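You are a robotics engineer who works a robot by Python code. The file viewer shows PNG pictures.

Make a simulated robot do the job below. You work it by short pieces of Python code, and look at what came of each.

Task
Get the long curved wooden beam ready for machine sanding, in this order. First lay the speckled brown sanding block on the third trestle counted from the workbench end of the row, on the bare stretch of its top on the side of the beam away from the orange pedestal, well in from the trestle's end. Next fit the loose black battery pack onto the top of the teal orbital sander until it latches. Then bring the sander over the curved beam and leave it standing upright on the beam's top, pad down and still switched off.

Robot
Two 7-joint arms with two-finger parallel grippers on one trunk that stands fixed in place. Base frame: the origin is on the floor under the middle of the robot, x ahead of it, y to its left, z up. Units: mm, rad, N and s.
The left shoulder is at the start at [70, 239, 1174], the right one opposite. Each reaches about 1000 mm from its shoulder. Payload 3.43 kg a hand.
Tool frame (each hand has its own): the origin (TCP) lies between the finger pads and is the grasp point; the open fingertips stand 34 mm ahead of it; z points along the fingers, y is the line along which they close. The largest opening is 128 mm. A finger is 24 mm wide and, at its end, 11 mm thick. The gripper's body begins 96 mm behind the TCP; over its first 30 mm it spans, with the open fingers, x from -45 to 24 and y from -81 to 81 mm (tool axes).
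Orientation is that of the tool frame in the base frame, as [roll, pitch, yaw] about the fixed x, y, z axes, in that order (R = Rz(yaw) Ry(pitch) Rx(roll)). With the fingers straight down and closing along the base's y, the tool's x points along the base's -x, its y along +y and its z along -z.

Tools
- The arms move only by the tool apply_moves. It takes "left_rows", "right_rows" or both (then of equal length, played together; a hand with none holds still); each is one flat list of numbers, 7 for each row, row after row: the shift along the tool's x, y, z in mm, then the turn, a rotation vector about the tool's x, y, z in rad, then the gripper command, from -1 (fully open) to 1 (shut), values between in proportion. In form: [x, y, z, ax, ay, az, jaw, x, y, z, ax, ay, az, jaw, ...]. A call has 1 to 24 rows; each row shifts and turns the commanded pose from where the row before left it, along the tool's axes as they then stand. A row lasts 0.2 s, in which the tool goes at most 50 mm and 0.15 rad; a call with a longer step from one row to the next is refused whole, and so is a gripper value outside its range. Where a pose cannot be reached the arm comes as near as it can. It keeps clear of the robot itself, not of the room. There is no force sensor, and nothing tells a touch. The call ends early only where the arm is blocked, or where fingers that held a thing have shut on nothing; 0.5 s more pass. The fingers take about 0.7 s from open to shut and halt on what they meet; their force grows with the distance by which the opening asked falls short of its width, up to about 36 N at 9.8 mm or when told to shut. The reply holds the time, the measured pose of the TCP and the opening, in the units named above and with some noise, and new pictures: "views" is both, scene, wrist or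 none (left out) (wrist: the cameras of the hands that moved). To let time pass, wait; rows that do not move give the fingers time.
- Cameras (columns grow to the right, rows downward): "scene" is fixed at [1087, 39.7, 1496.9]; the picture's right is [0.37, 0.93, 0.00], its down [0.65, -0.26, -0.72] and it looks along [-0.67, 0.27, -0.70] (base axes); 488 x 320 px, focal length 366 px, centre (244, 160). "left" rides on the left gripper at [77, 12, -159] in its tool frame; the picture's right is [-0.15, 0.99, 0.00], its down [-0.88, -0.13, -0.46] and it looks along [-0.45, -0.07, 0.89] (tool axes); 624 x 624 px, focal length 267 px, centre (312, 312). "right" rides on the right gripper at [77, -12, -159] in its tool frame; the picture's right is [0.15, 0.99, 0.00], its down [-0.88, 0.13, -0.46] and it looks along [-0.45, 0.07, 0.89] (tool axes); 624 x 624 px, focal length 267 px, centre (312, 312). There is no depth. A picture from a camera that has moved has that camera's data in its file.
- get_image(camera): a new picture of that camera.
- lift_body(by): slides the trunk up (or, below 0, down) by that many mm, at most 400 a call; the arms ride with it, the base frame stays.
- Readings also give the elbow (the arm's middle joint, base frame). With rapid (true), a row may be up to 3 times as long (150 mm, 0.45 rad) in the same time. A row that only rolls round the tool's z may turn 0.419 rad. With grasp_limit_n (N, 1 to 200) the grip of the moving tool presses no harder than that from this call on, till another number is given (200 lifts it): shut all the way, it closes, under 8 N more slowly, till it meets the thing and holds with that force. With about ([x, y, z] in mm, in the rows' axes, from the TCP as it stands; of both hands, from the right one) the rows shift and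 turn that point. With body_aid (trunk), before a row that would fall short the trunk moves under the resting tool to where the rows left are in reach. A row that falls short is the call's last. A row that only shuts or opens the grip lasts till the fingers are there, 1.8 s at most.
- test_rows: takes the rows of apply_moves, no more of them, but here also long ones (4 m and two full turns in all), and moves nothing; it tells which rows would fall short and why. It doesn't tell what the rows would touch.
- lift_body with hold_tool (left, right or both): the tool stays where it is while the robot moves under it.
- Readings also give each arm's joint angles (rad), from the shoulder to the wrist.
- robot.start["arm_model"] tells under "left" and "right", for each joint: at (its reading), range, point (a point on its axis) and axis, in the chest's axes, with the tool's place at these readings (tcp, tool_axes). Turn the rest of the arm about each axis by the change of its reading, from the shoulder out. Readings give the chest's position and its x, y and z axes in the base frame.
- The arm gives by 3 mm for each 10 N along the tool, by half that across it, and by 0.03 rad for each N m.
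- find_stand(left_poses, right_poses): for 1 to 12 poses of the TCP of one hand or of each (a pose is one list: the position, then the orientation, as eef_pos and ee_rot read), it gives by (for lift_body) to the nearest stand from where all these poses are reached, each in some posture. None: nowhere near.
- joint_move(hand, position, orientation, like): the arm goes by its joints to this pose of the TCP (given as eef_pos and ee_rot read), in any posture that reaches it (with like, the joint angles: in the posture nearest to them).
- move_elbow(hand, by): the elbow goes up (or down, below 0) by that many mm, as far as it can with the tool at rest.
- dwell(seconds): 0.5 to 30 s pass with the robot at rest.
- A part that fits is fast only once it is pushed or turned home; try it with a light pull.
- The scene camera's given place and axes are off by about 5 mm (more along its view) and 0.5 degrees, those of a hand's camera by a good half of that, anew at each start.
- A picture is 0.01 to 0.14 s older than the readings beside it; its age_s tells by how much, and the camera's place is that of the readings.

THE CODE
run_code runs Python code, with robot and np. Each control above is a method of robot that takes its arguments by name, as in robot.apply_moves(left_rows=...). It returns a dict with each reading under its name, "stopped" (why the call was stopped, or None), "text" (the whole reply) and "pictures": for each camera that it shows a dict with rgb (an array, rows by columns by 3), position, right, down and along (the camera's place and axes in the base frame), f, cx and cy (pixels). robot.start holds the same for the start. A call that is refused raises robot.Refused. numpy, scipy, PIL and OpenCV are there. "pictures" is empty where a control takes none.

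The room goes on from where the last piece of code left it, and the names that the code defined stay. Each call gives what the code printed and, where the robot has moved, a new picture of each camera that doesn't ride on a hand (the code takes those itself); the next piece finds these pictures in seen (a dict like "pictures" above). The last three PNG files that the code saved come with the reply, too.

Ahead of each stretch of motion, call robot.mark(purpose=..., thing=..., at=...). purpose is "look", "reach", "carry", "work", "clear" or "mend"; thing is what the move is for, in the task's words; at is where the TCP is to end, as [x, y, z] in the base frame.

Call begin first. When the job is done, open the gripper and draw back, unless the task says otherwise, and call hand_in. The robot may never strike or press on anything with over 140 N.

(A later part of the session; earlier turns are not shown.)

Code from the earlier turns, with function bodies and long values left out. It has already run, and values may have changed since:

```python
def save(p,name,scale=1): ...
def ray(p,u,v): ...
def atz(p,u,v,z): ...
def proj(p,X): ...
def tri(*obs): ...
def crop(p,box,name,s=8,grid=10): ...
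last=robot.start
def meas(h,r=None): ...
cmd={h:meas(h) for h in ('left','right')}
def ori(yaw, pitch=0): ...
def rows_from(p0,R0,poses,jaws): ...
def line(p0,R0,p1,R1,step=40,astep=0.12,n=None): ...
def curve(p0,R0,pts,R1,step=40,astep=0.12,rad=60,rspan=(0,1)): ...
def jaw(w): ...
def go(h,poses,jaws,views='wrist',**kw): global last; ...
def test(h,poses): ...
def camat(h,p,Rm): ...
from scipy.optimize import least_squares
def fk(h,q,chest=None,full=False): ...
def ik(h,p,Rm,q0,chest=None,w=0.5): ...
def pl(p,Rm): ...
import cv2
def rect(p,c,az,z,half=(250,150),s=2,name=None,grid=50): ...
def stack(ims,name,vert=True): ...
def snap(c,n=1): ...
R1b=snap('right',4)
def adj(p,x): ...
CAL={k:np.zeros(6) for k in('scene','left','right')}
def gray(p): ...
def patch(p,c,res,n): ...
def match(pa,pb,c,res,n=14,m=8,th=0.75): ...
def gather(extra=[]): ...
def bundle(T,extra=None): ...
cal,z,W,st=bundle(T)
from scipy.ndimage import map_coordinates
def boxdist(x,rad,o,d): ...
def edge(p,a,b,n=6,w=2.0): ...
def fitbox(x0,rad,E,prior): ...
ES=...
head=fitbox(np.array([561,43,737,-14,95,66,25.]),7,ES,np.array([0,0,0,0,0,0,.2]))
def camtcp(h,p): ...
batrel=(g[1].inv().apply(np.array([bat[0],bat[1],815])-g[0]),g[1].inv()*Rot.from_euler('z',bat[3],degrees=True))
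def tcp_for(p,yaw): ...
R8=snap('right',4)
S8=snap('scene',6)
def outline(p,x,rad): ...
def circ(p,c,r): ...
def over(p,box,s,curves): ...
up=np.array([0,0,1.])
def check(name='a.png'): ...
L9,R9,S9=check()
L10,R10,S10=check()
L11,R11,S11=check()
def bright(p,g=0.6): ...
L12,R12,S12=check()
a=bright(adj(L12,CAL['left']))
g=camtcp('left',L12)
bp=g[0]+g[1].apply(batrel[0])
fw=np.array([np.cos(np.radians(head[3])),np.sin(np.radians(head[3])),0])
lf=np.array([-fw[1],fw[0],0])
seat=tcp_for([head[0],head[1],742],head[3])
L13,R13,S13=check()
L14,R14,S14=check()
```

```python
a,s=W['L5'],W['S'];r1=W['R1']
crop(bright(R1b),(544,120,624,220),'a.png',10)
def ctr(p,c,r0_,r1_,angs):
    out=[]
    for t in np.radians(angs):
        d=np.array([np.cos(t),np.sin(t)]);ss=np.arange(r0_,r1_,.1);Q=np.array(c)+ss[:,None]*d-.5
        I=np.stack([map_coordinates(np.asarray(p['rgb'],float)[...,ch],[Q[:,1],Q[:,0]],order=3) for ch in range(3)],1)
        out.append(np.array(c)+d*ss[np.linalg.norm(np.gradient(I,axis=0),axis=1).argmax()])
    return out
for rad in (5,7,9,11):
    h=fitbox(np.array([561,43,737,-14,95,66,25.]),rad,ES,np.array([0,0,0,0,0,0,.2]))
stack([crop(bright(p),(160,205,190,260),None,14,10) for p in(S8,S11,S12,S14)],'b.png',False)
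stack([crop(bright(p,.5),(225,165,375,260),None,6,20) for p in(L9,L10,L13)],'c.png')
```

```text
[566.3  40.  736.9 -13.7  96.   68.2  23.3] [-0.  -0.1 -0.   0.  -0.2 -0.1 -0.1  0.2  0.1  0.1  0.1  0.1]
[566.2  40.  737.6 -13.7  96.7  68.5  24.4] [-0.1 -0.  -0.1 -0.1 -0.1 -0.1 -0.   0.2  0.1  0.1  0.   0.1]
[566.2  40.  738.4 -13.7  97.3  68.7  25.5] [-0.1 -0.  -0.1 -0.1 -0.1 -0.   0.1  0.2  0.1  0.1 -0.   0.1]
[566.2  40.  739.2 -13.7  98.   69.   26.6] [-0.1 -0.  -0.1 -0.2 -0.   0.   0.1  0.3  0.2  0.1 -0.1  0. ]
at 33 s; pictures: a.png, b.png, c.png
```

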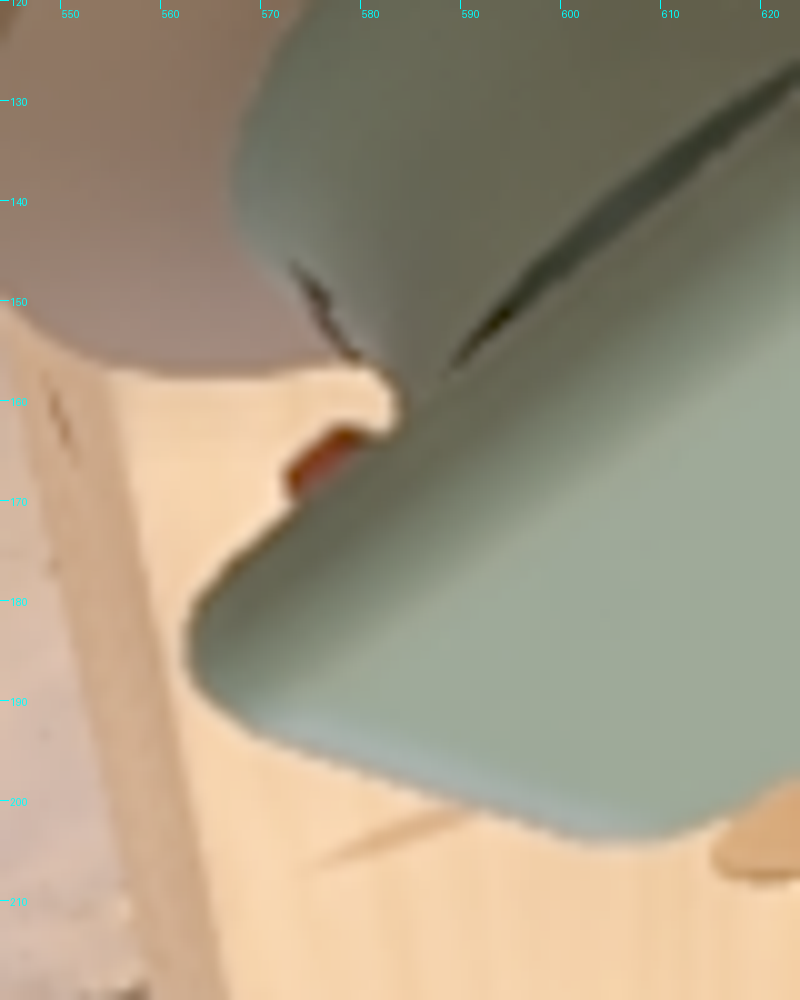

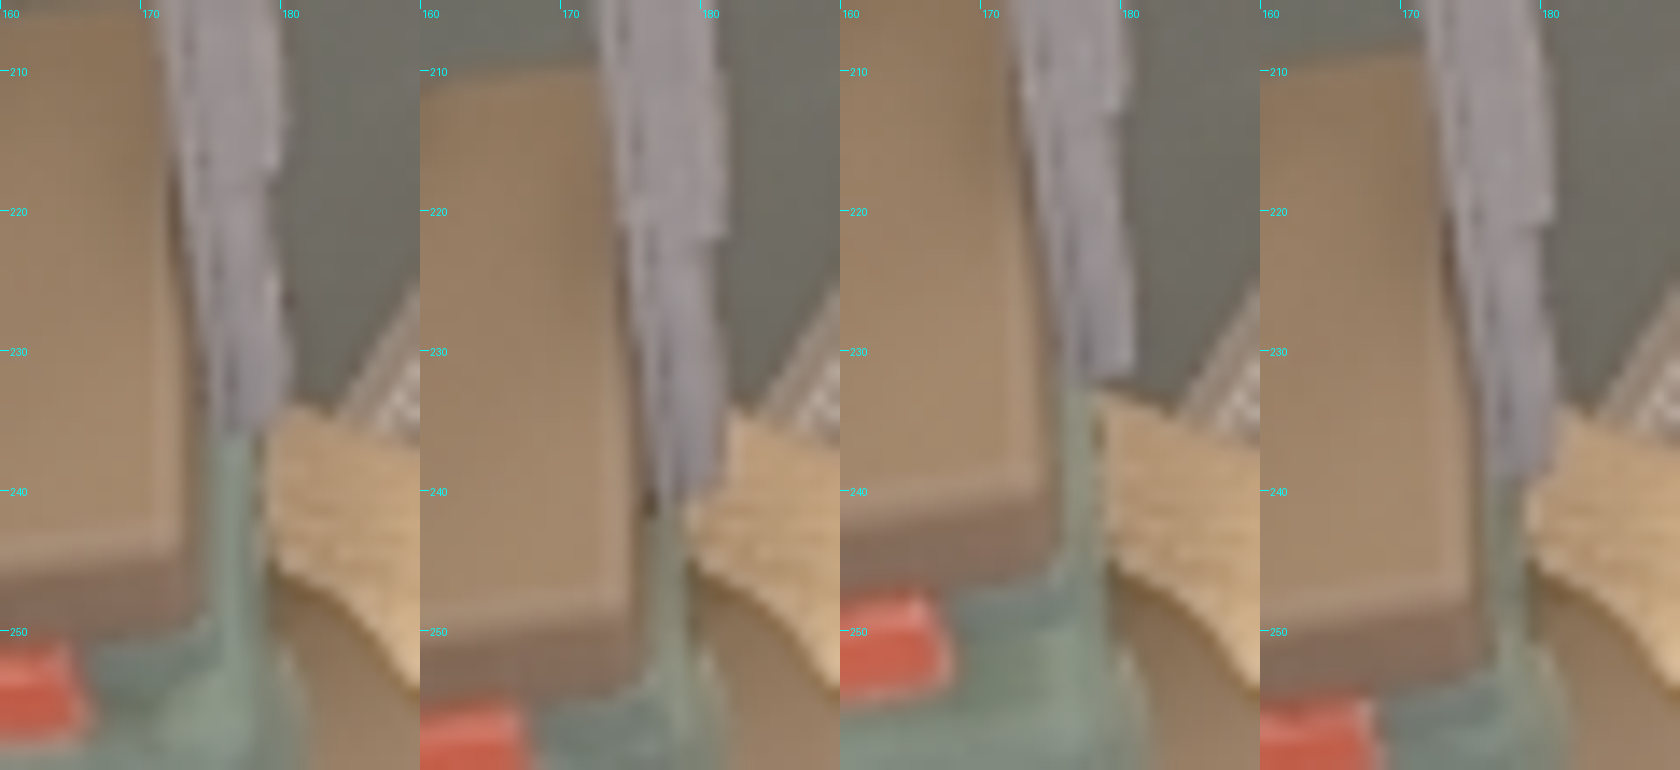

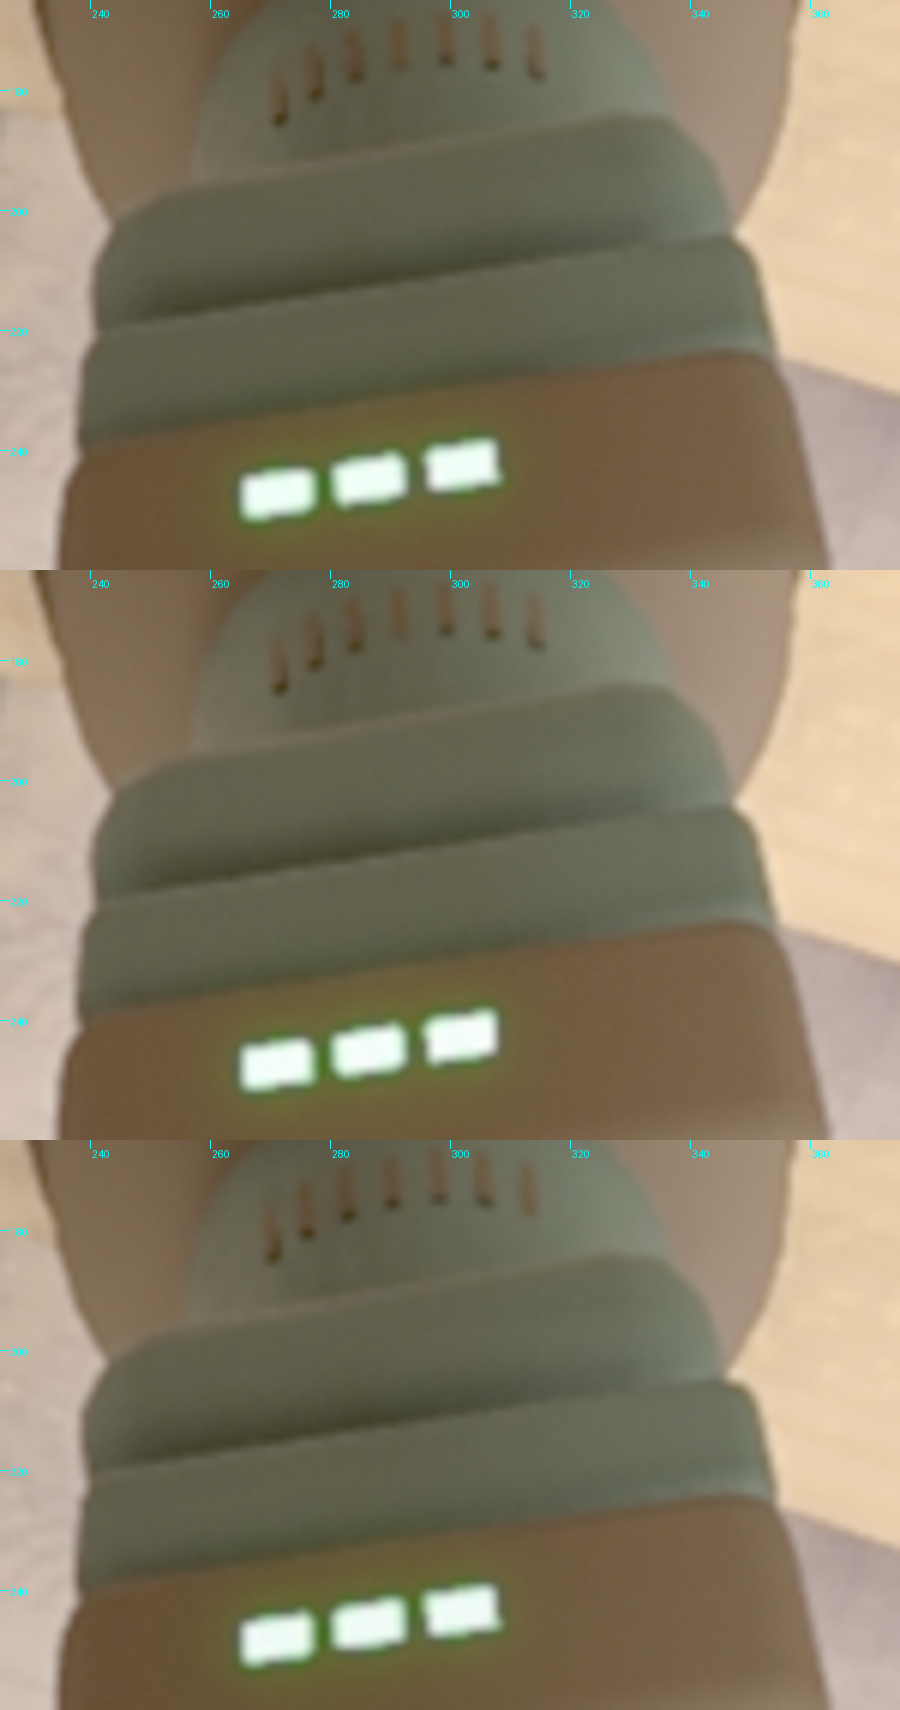

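```python
def shift(pa,pb,box,m=14):
    x0,y0,x1,y1=box;k=8
    def g(p,mm):
        im=np.asarray(p['rgb'],'f4')[y0-mm:y1+mm,x0-mm:x1+mm]
        return cv2.resize(im,None,fx=k,fy=k,interpolation=cv2.INTER_CUBIC)
    s=cv2.matchTemplate(g(pb,m),g(pa,0),cv2.TM_CCOEFF_NORMED);i,j=np.unravel_index(s.argmax(),s.shape)
    return (round(j/k-m,2),round(i/k-m,2),round(float(s.max()),2))
BX={'vents':(262,160,325,184),'can':(235,75,320,110),'led':(258,234,314,256),'knot':(440,170,520,240)}
def rel(pa,pb): return {k:tuple(map(float,shift(pa,pb,b))) for k,b in BX.items()}
for n,(a_,b_) in dict(a9_10=(L9,L10),a10_11=(L10,L11),a13_14=(L13,L14),a10_13=(L10,L13)).items(): print(n,rel(a_,b_))
for n,p in dict(R9=R9,R10=R10,R11=R11,R12=R12,R13=R13,R14=R14).items():
    print(n,'pad',shift(R8,p,(524,100,575,160),4),'head',shift(R8,p,(560,160,582,190),4),'tres',shift(R8,p,(505,5,545,40),4),'floor',shift(R8,p,(530,215,556,245),4))
for n,p in dict(S9=S9,S10=S10,S11=S11,S12=S12,S13=S13,S14=S14).items(): print(n,shift(S8,p,(144,272,196,294),3))
```

```text
a9_10 {'vents': (0.0, -0.12, 1.0), 'can': (0.0, -0.25, 1.0), 'led': (-0.12, 0.25, 1.0), 'knot': (0.25, -0.25, 1.0)}
a10_11 {'vents': (-1.25, -3.62, 0.97), 'can': (-2.88, -2.0, 0.95), 'led': (0.0, 0.12, 1.0), 'knot': (-3.0, -2.38, 0.99)}
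a13_14 {'vents': (1.88, -8.0, 0.96), 'can': (3.12, -4.0, 0.92), 'led': (0.0, 0.5, 1.0), 'knot': (-2.88, -4.88, 0.99)}
a10_13 {'vents': (-1.25, -0.25, 0.99), 'can': (-1.38, -1.0, 0.98), 'led': (0.0, 0.62, 1.0), 'knot': (-4.5, 4.5, 0.95)}
R9 pad (np.float64(-0.5), np.float64(0.0), 1.0) head (np.float64(-0.75), np.float64(0.0), 0.99) tres (np.float64(-0.62), np.float64(0.0), 1.0) floor (np.float64(-0.12), np.float64(-0.25), 0.99)
R10 pad (np.float64(-0.62), np.float64(0.25), 1.0) head (np.float64(-0.88), np.float64(0.38), 0.99) tres (np.float64(-0.75), np.float64(0.62), 1.0) floor (np.float64(-0.12), np.float64(-0.25), 0.99)
R11 pad (np.float64(-0.12), np.float64(-0.38), 1.0) head (np.float64(0.25), np.float64(0.38), 0.99) tres (np.float64(-0.12), np.float64(-0.38), 1.0) floor (np.float64(0.0), np.float64(-0.25), 0.99)
R12 pad (np.float64(0.0), np.float64(-0.12), 1.0) head (np.float64(0.38), np.float64(0.62), 0.99) tres (np.float64(0.0), np.float64(-0.12), 1.0) floor (np.float64(0.12), np.float64(0.0), 1.0)
R13 pad (np.float64(-1.0), np.float64(0.25), 1.0) head (np.float64(-0.88), np.float64(1.25), 0.99) tres (np.float64(-1.12), np.float64(0.88), 1.0) floor (np.float64(-0.12), np.float64(-0.38), 0.99)
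R14 pad (np.float64(-0.12), np.float64(-0.38), 1.0) head (np.float64(0.25), np.float64(0.12), 0.99) tres (np.float64(-0.25), np.float64(-0.38), 1.0) floor (np.float64(0.0), np.float64(-0.12), 0.99)
S9 (np.float64(0.0), np.float64(0.0), 1.0)
S10 (np.float64(0.0), np.float64(0.0), 1.0)
S11 (np.float64(0.0), np.float64(0.0), 1.0)
S12 (np.float64(0.0), np.float64(0.0), 1.0)
S13 (np.float64(0.0), np.float64(0.0), 1.0)
S14 (np.float64(0.0), np.float64(0.0), 1.0)
at 33 s; pictures: none, as the robot has not moved
```

```python
robot.mark(purpose='work',thing='black battery pack',at=[558,40,780])
seat=(seat[0]+0.5*lf-0.5*fw,seat[1])
r=go('left',[(seat[0]+up*z-fw*min(z,0)*0.07,seat[1]) for z in(35,58,62,58,35,15,5,0,-4,-8,-10,-10)],1)
L15,R15,S15=check();print(rel(L13,L15))
```

```text
t 35.7 stopped None pos [558.9  39.8 780. ] err [ 0.5 -0.3  9.5] rot err [-0.005 -0.016 -0.002] w 67.9 elbow [289.1, 331.3, 814.1] q [0.501, 0.274, -0.864, 2.103, 0.187, -1.747, 0.768]
tcp [557.915  39.911 780.631] bat [566.087  38.284 742.216] [ -0.044  -0.719 -11.678]
{'vents': (2.0, -0.25, 0.99), 'can': (2.62, -0.12, 0.98), 'led': (0.0, 0.5, 1.0), 'knot': (1.12, -0.5, 1.0)}
at 36 s; pictures: scene, a.png
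```

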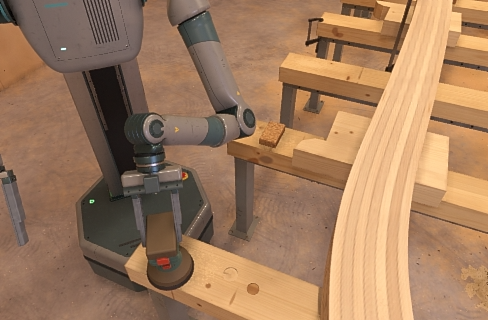

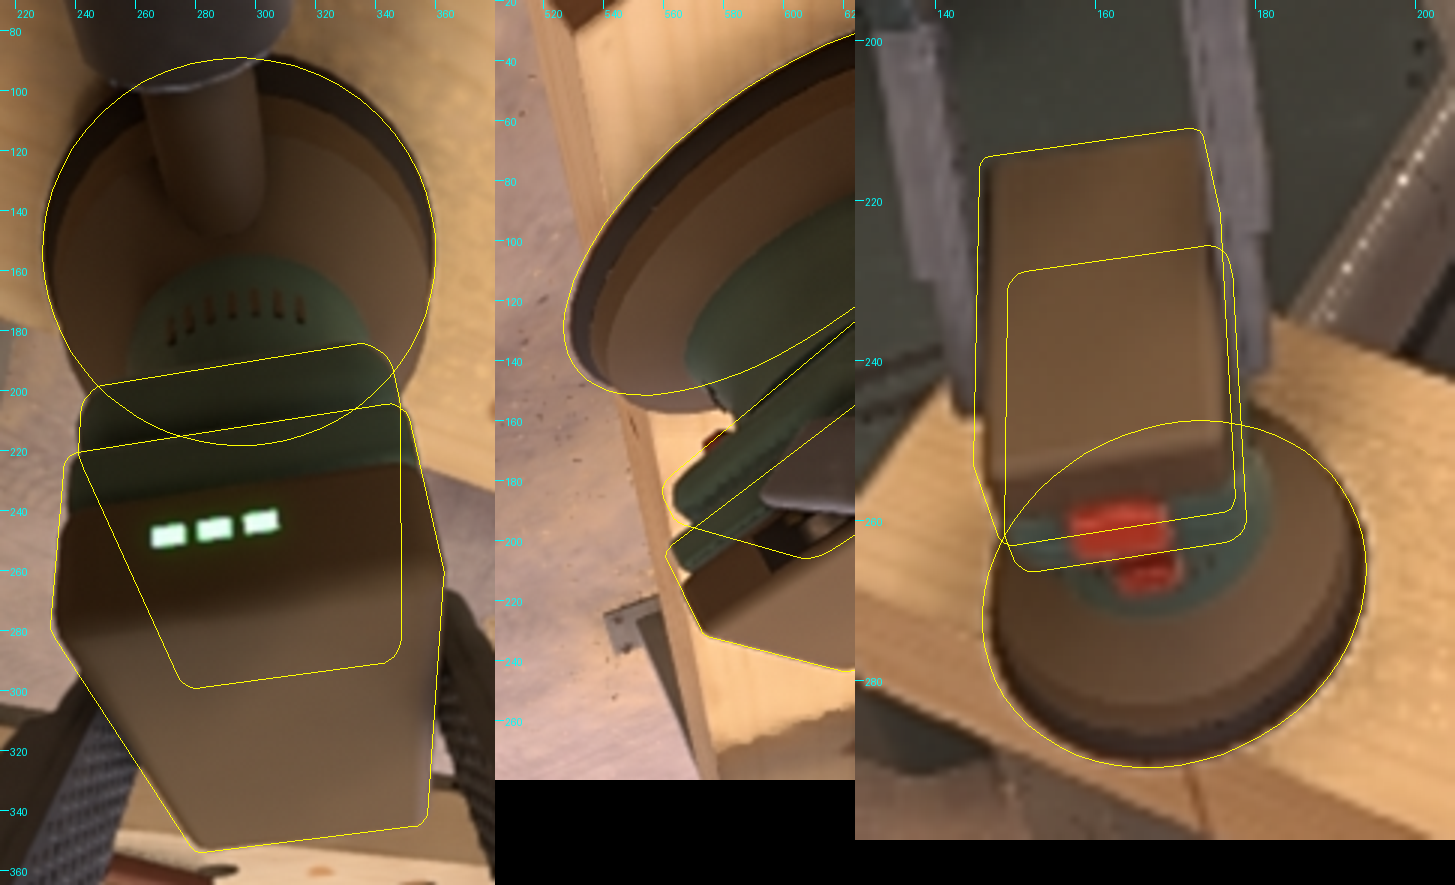

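```python
if last['stopped'] is None:
    r=go('left',[(seat[0]+up*z-fw*min(z,0)*0.07,seat[1]) for z in(-5,-1,1.3)],1)
    L16,R16,S16=check();print(rel(L15,L16))
    for n,p in dict(R16=R16).items(): print(n,'pad',shift(R15,p,(524,100,575,160),4),'head',shift(R15,p,(560,160,582,190),4),'bat',shift(R15,p,(560,198,600,240),4))
```

```text
t 36.6 stopped None pos [558.5  39.6 780.3] err [ 0.8 -0.6 -1.5] rot err [-0.004 -0.009 -0.002] w 67.9 elbow [289.8, 333.8, 816.9] q [0.501, 0.274, -0.864, 2.112, 0.188, -1.758, 0.768]
tcp [558.35   40.403 780.473] bat [566.342  38.745 742.021] [ -0.129  -0.465 -11.739]
{'vents': (0.88, 0.5, 0.99), 'can': (1.38, 1.0, 0.97), 'led': (0.0, 0.0, 1.0), 'knot': (0.0, 0.62, 1.0)}
R16 pad (np.float64(0.88), np.float64(-0.25), 1.0) head (np.float64(1.12), np.float64(-0.5), 1.0) bat (np.float64(1.25), np.float64(-0.5), 0.99)
at 37 s; pictures: scene, a.png
```

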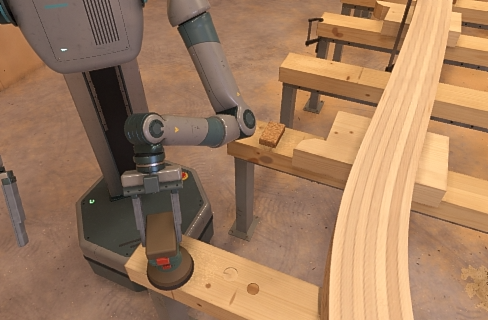

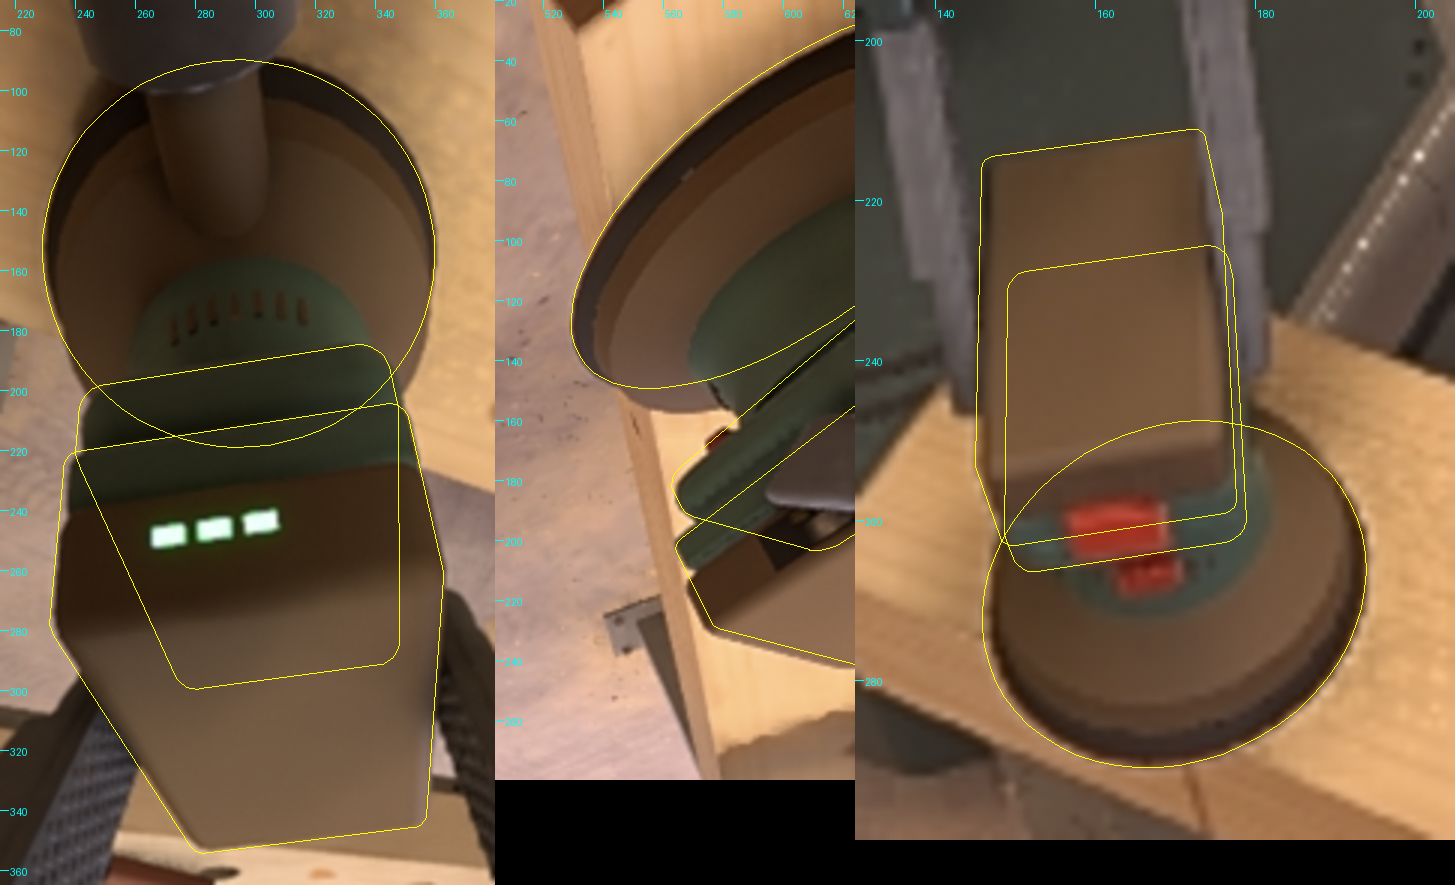

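```python
r=go('left',[(seat[0]+up*3.0,seat[1])],1)
L17,R17,S17=check();print(rel(L16,L17))
for n,p in dict(R17=R17).items(): print(n,'pad',shift(R16,p,(524,100,575,160),4),'head',shift(R16,p,(560,160,582,190),4),'bat',shift(R16,p,(560,198,600,240),4))
stack([crop(bright(p,.5),(225,165,375,260),None,6,20) for p in(L15,L16,L17)],'c.png')
```

```text
t 37.2 stopped None pos [559.2  42.1 781.8] err [ 1.5  1.9 -1.7] rot err [-0.    -0.002 -0.001] w 67.9 elbow [291.5, 328.0, 818.0] q [0.508, 0.271, -0.86, 2.11, 0.199, -1.77, 0.764]
tcp [558.435  39.581 781.669] bat [566.217  38.112 743.167] [  0.089  -0.102 -11.771]
{'vents': (-1.0, -0.62, 0.97), 'can': (-1.38, 0.12, 0.98), 'led': (0.0, 0.0, 1.0), 'knot': (-1.75, 0.12, 0.99)}
R17 pad (np.float64(-0.12), np.float64(-0.12), 1.0) head (np.float64(-0.25), np.float64(-0.12), 1.0) bat (np.float64(0.38), np.float64(1.0), 1.0)
at 37 s; pictures: scene, a.png, c.png
```

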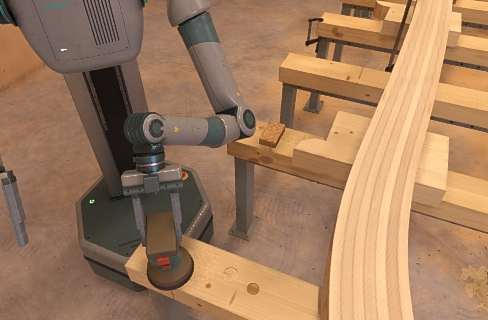

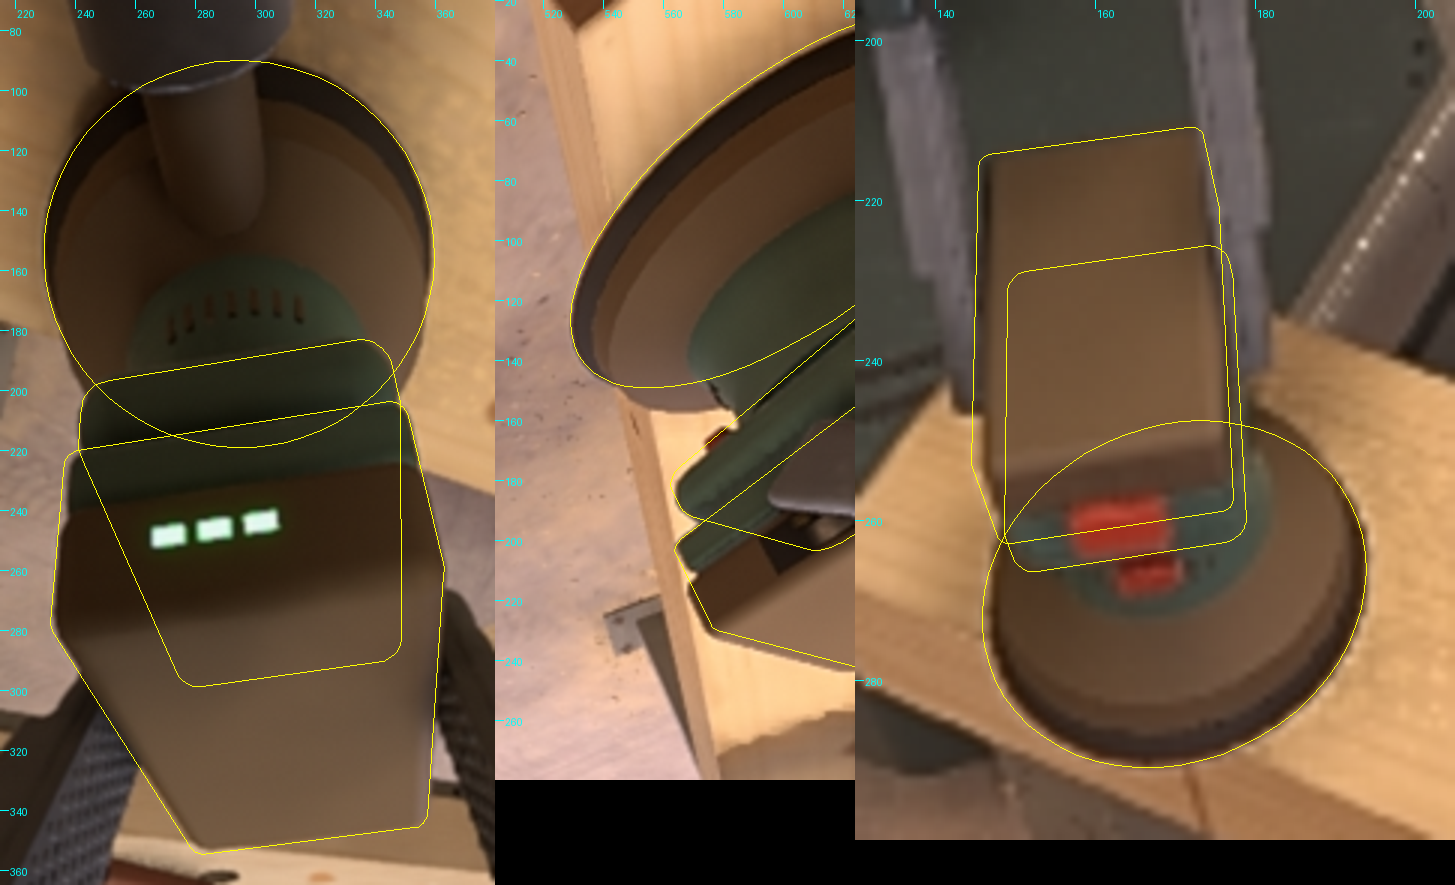

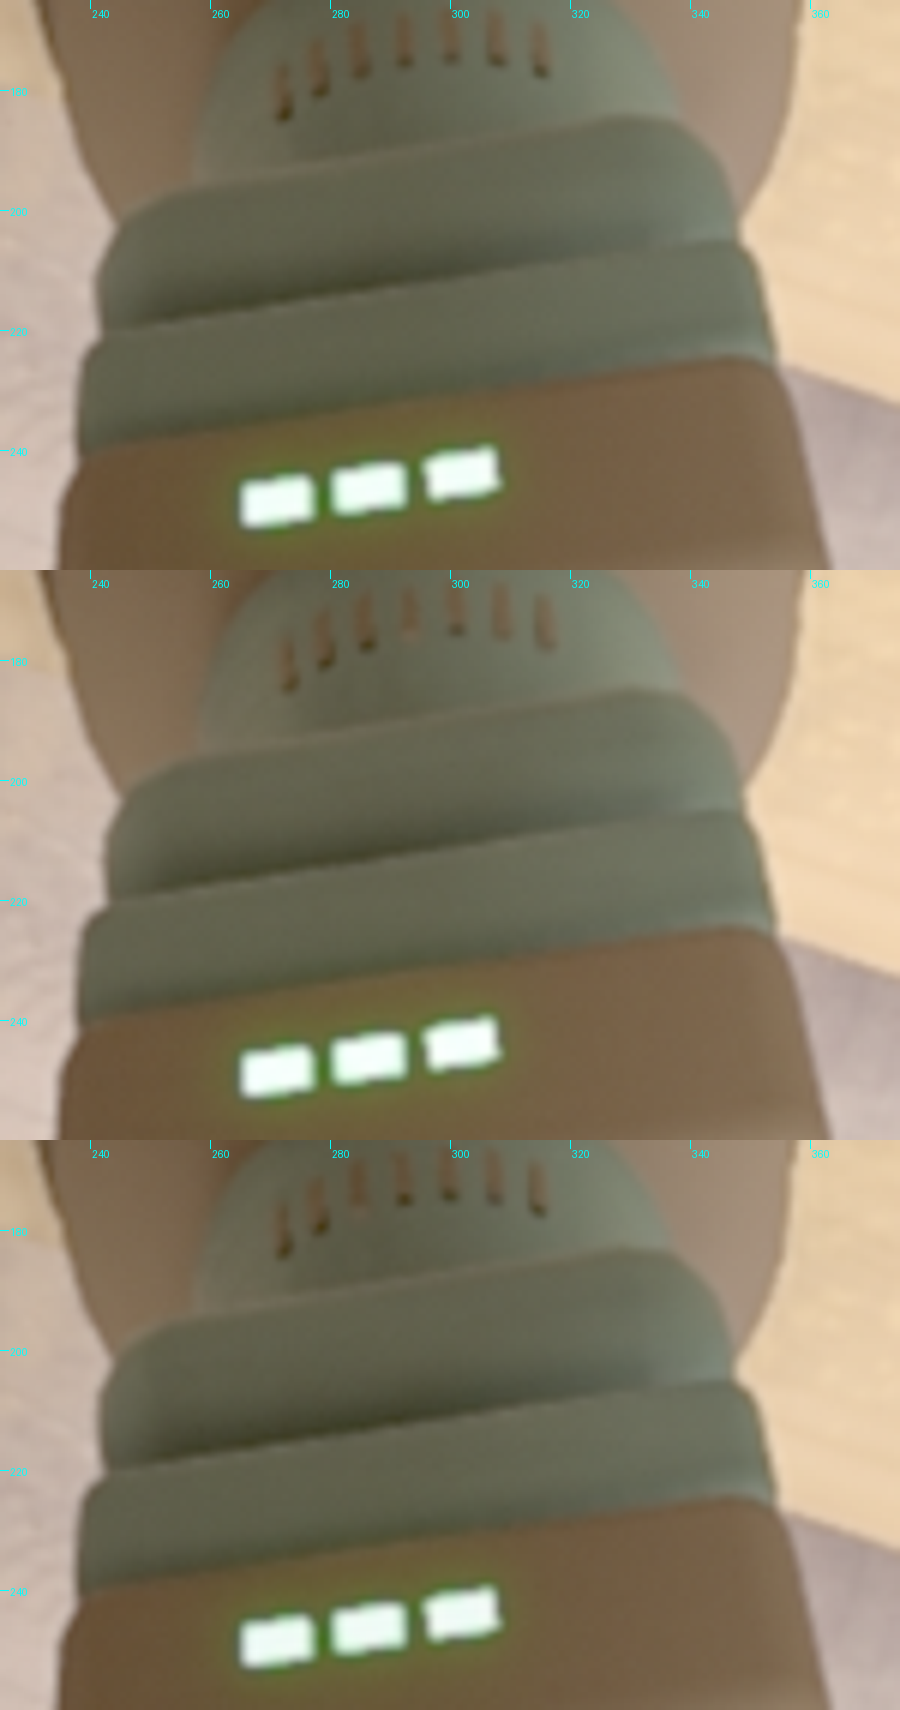

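```python
def g8(p): return cv2.GaussianBlur(np.asarray(p['rgb'],'f4').mean(2),(0,0),1.0)
def ecc(pa,pb,c,n=22):
    u,v=c;A=g8(pa)[v-n:v+n,u-n:u+n];Bq=g8(pb);M=np.array([[1,0,u-n],[0,1,v-n]],'f4')
    _,M=cv2.findTransformECC(A,Bq,M,cv2.MOTION_TRANSLATION,(3,100,1e-6),None,1);return M[:,2]-[u-n,v-n]
pts=[((296,98),0),((420,265),0),((550,230),0),((100,290),0),((272,215),590),((245,240),600),((330,290),630),((368,322),615),((526,24),590),((400,110),0),((110,120),0)]
b=adj(R11,CAL['right']);X=[atz(b,*c,z) for c,z in pts]
for n,p,f in [(8,R8,0),(9,R9,4.3),(10,R10,12.3),(11,R11,0),(12,R12,0),(13,R13,15),(14,R14,0),(15,R15,10),(16,R16,-1.3),(17,R17,-1.8)]:
    d=np.array([ecc(R11,p,c) for c,z in pts])
    s=least_squares(lambda x:np.concatenate([proj(adj(b,x*[1,1,1,.001,.001,.001]),Xi)-proj(adj(b,np.zeros(6)),Xi)-di for Xi,di in zip(X,d)]),np.zeros(6))
    A=np.array([b['right'],b['down'],b['along']]).T
    print(n,f,(A@s.x[:3]).round(2),(A@s.x[3:]).round(2),np.abs(s.fun).mean().round(3))
```

```text
8 0 [ 0.01 -0.03 -0.4 ] [-0.23  0.42 -0.04] 0.041
9 4.3 [-0.75 -0.4   0.62] [ 0.68 -0.43  0.36] 0.144
10 12.3 [-1.24 -0.8   0.62] [ 0.88 -0.67  0.62] 0.138
11 0 [0. 0. 0.] [0. 0. 0.] 0.0
12 0 [ 0.01 -0.02 -0.33] [-0.26  0.38 -0.1 ] 0.034
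13 15 [-1.57 -0.21  0.9 ] [ 0.28 -0.89  0.69] 0.165
14 0 [ 0.28 -0.01  0.27] [-0.32  0.62  0.53] 0.072
15 10 [-1.12 -0.38  0.73] [ 0.49 -0.57  0.56] 0.152
16 -1.3 [ 0.02 -0.72  0.02] [0.84 0.57 0.11] 0.121
17 -1.8 [-0.   -0.42  0.19] [0.64 0.23 0.25] 0.117
at 37 s; pictures: none, as the robot has not moved
```

```python
hc=np.array([566.3,38.6,742.])
def turn_path(y0,y1,c0,c1,n=21,h=35):
    ps=[tcp_for(c0+up*18,y0)]
    for k in range(1,n+1):
        t=k/n;ps.append(tcp_for(c0+(c1-c0)*t+up*(22+(h-22)*np.sin(np.pi*t)),y0+(y1-y0)*t))
    return ps
ps=turn_path(-11.7,-191.7,hc,hc,22)
test('left',ps+[tcp_for(hc-up*12,-191.7)])
q=np.array(last['left_joint angles'])
for p,Rm in ps[::3]+[ps[-1]]:
    q,e=ik('left',p,Rm,q);f=fk('left',q,full=True)[2];print(q.round(2),round(e,1),f[3].round(),f[5].round())
```

```text
every row is in reach
[ 0.53  0.26 -0.85  2.12  0.22 -1.81  0.76] 0.0 [301. 324. 823.] [433.  66. 997.]
[ 0.57  0.39 -0.81  2.12  0.54 -1.61  0.42] 0.0 [309. 379. 848.] [ 456.  119. 1006.]
[ 0.64  0.47 -0.78  2.03  0.88 -1.47 -0.02] 0.0 [322. 411. 874.] [ 499.  157. 1010.]
[ 0.72  0.48 -0.78  1.86  1.18 -1.49 -0.51] 0.0 [345. 412. 896.] [ 555.  174. 1013.]
[ 0.81  0.42 -0.81  1.66  1.38 -1.62 -0.98] 0.0 [377. 390. 917.] [ 612.  167. 1014.]
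[ 0.92  0.33 -0.89  1.44  1.47 -1.79 -1.41] 0.0 [411. 353. 941.] [ 661.  136. 1012.]
[ 1.02  0.23 -1.    1.25  1.48 -1.94 -1.82] 0.0 [440. 308. 968.] [ 693.   88. 1008.]
[ 1.14  0.15 -1.22  1.11  1.52 -1.99 -2.23] 0.0 [ 464.  271. 1005.] [ 702.   31. 1002.]
[ 1.18  0.13 -1.31  1.09  1.53 -1.99 -2.35] 0.0 [ 470.  259. 1018.] [ 700.   12. 1001.]
at 37 s; pictures: scene
```

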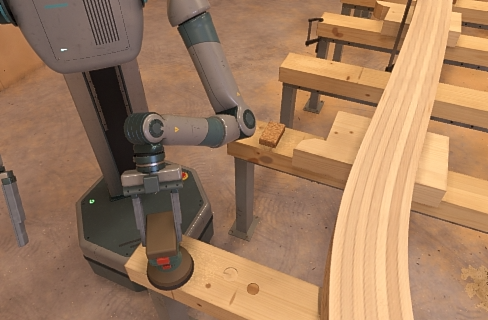

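```python
robot.mark(purpose='mend',thing='black battery pack',at=[574,37,780])
r=go('left',ps,1)
head[:3]+=1.4*lf
L18,R18,S18=check();save(bright(L18,.8),'b.png',1.5)
a=bright(adj(L18,CAL['left']));g=camtcp('left',L18);bp=g[0]+g[1].apply(batrel[0])
stack([rect(a,head[:2],head[3]-90,z,(60,80),6,grid=10) for z in(731,bp[2]+41)],'c.png',False)
```

```text
t 42.4 stopped None pos [574.6  39.3 800.4] err [ 0.6  2.2 -2.1] rot err [ 0.    -0.002  0.001] w 67.9 elbow [483.4, 270.6, 1065.9] q [1.309, 0.152, -1.581, 1.11, 1.759, -1.819, -2.349]
tcp [575.426  39.492 800.55 ] bat [567.791  40.989 762.019] [ -0.023   0.104 168.362]
at 42 s; pictures: scene, a.png, b.png, c.png
```

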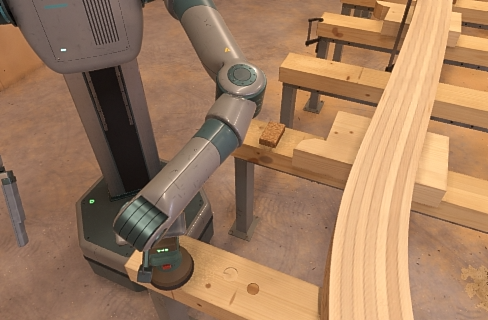

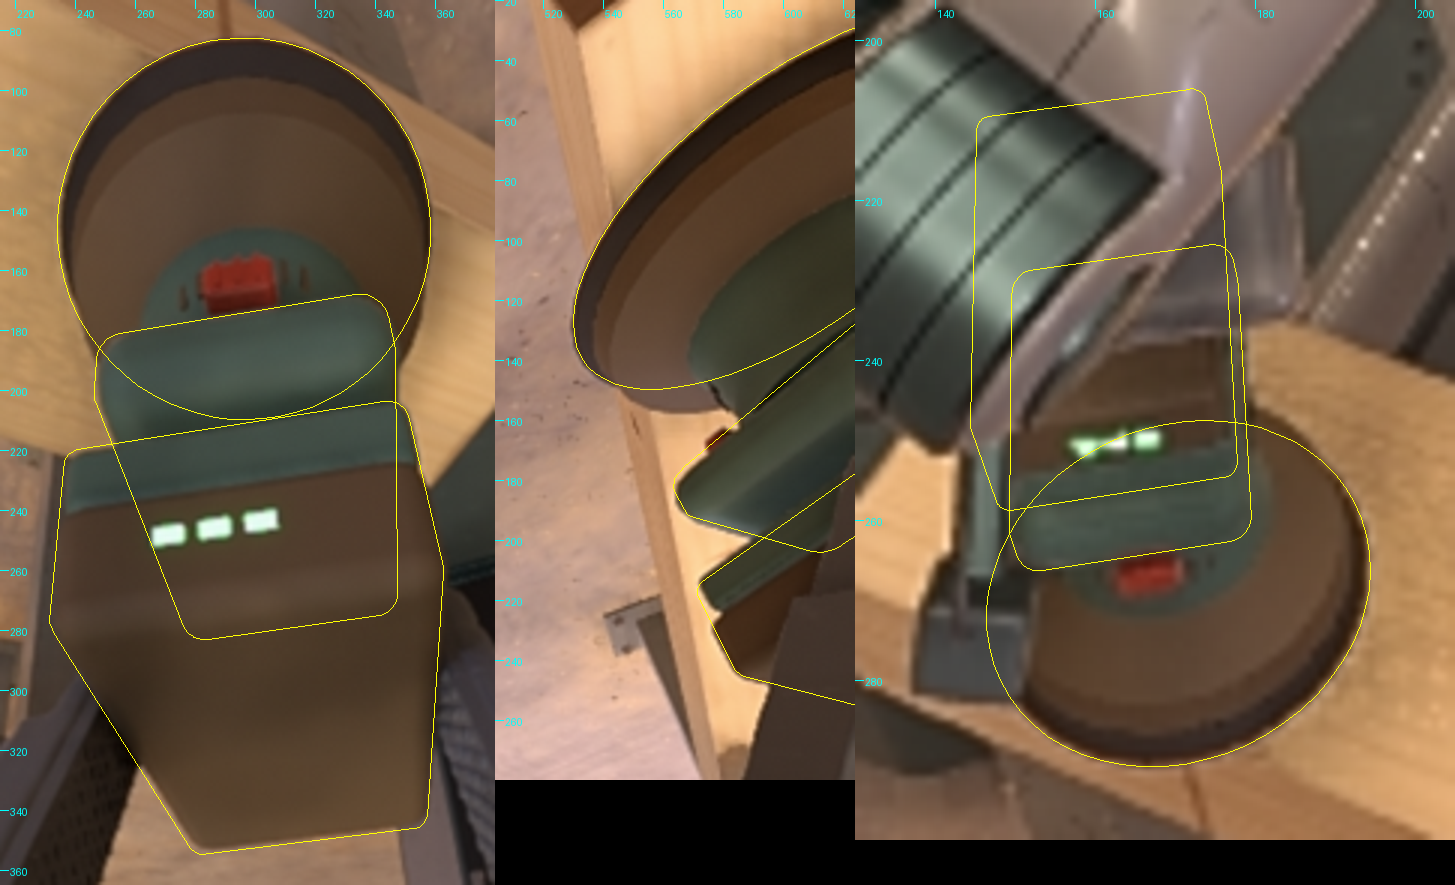

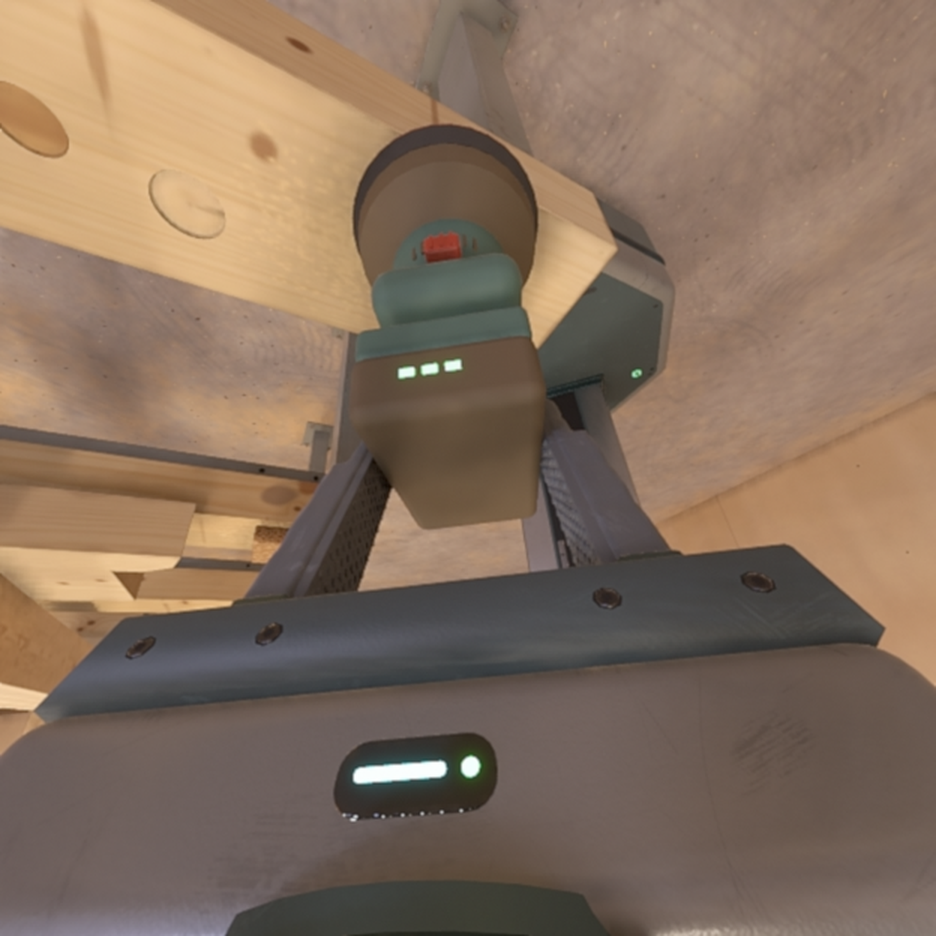

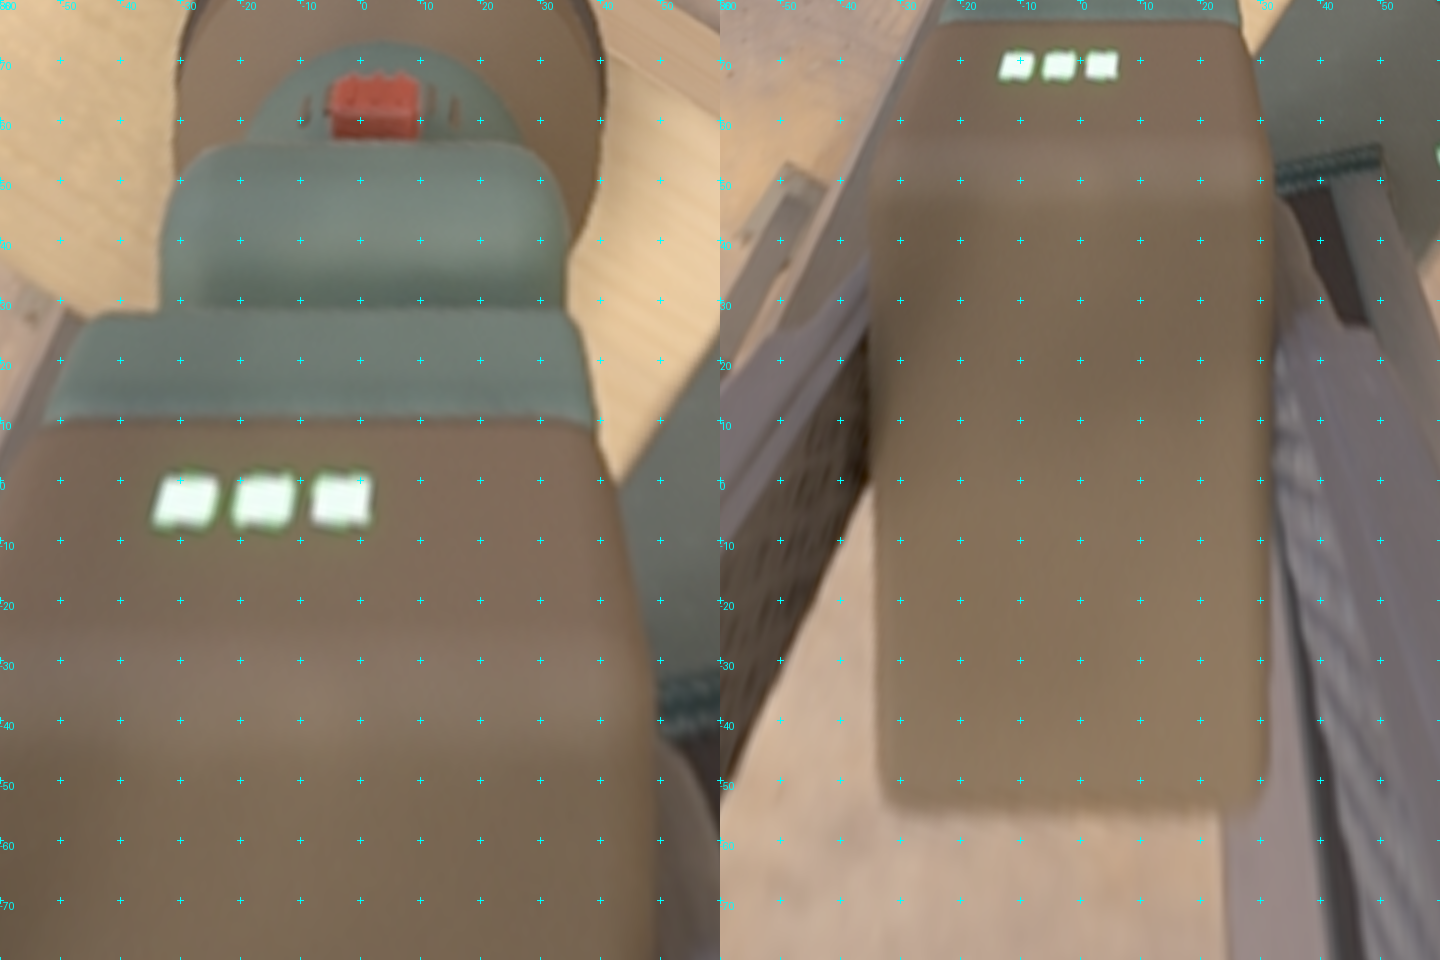

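```python
robot.mark(purpose='work',thing='black battery pack',at=[574,38,780])
cmd['left']=(camtcp('left',L18)[0],cmd['left'][1])
c=bp-1.8*lf-1.3*fw;c[2]=742
seat=tcp_for(c,-191.7)
r=go('left',[(seat[0]+up*z+fw*min(z,0)*0.07,seat[1]) for z in(9,2,-2,-6,-10,-12,-12)],1)
L19,R19,S19=check()
```

```text
t 43.9 stopped None pos [575.2  37.7 781.1] err [ 2.2 -0.5 12.6] rot err [ 0.004  0.013 -0.001] w 67.9 elbow [480.1, 258.8, 1051.6] q [1.278, 0.124, -1.587, 1.044, 1.738, -1.819, -2.391]
tcp [575.098  37.699 779.863] bat [566.928  39.364 741.449] [ -0.096  -0.727 168.312]
at 44 s; pictures: scene, a.png
```

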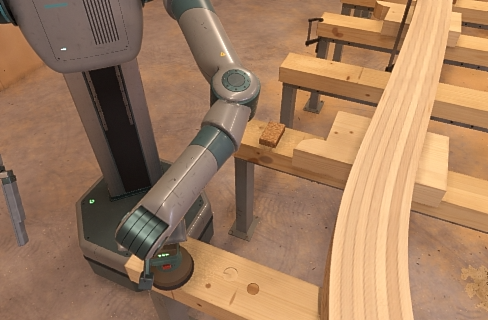

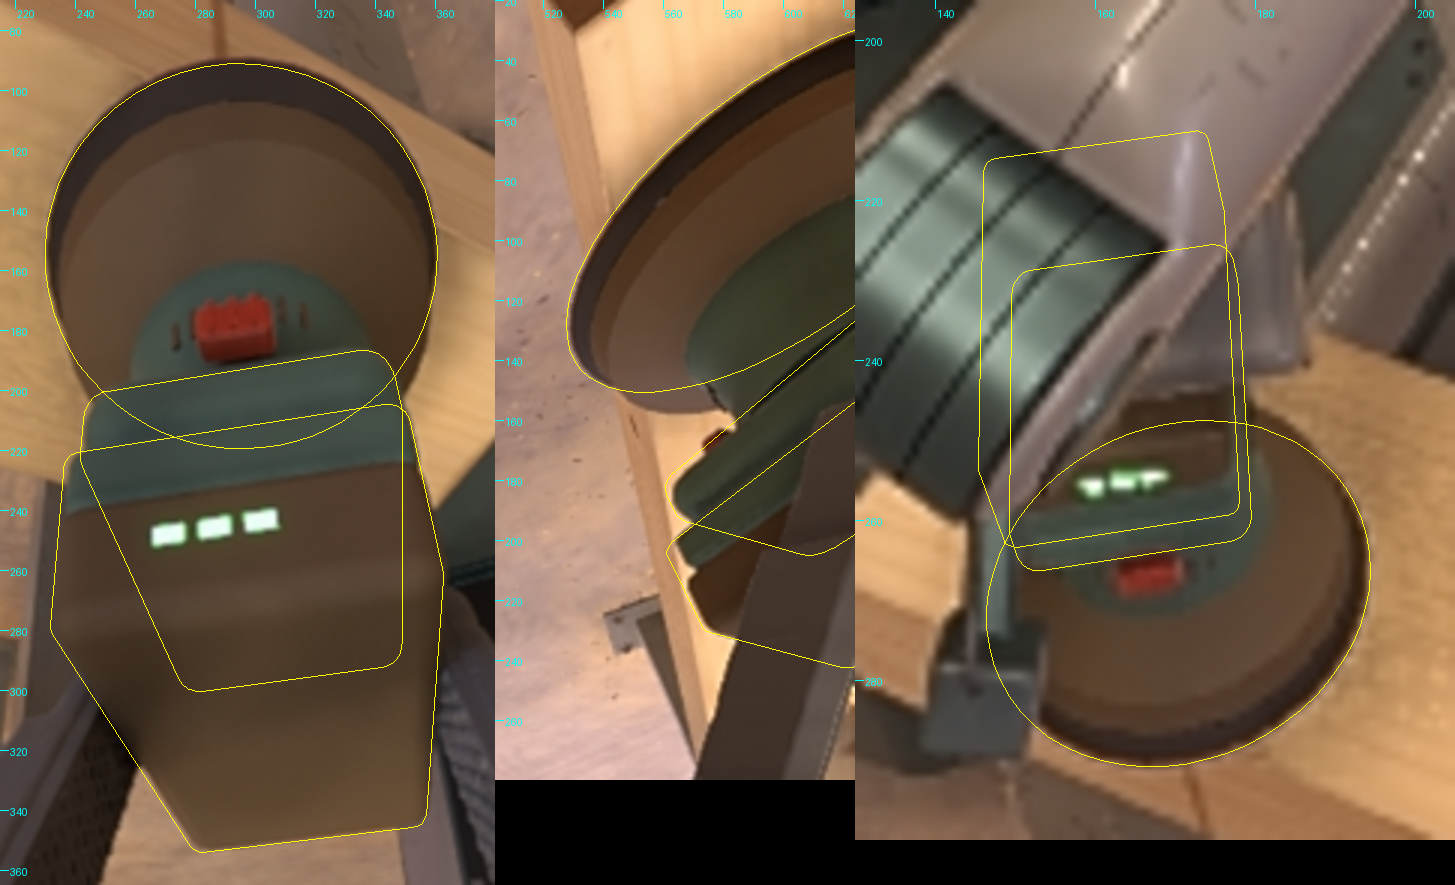

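```python
r=go('left',[(seat[0]+up*z+fw*min(z,0)*0.07,seat[1]) for z in(-6,-1,2,4)],1)
L20,R20,S20=check()
BX={'switch':(262,158,325,192),'pad':(240,85,350,125),'led':(258,234,314,256),'knot':(130,80,200,150)}
print(rel(L19,L20))
print('pad',shift(R19,R20,(524,100,575,160),6),'head',shift(R19,R20,(560,160,582,190),6),'bat',shift(R19,R20,(560,198,600,240),6))
```

```text
t 45.3 stopped None pos [572.8  36.8 782.7] err [-1.1 -1.2 -1.8] rot err [-0.001 -0.009 -0.002] w 67.9 elbow [480.3, 268.6, 1057.4] q [1.292, 0.145, -1.599, 1.103, 1.745, -1.787, -2.356]
tcp [572.56   37.559 782.417] bat [565.245  39.033 743.823] [ -0.065   0.576 168.261]
{'switch': (0.0, 0.0, 1.0), 'pad': (-0.25, 0.12, 0.96), 'led': (0.0, 0.0, 1.0), 'knot': (0.12, 1.88, 0.99)}
pad (np.float64(-1.62), np.float64(1.5), 0.99) head (np.float64(0.5), np.float64(0.38), 0.99) bat (np.float64(1.75), np.float64(0.12), 0.97)
at 45 s; pictures: scene, a.png
```

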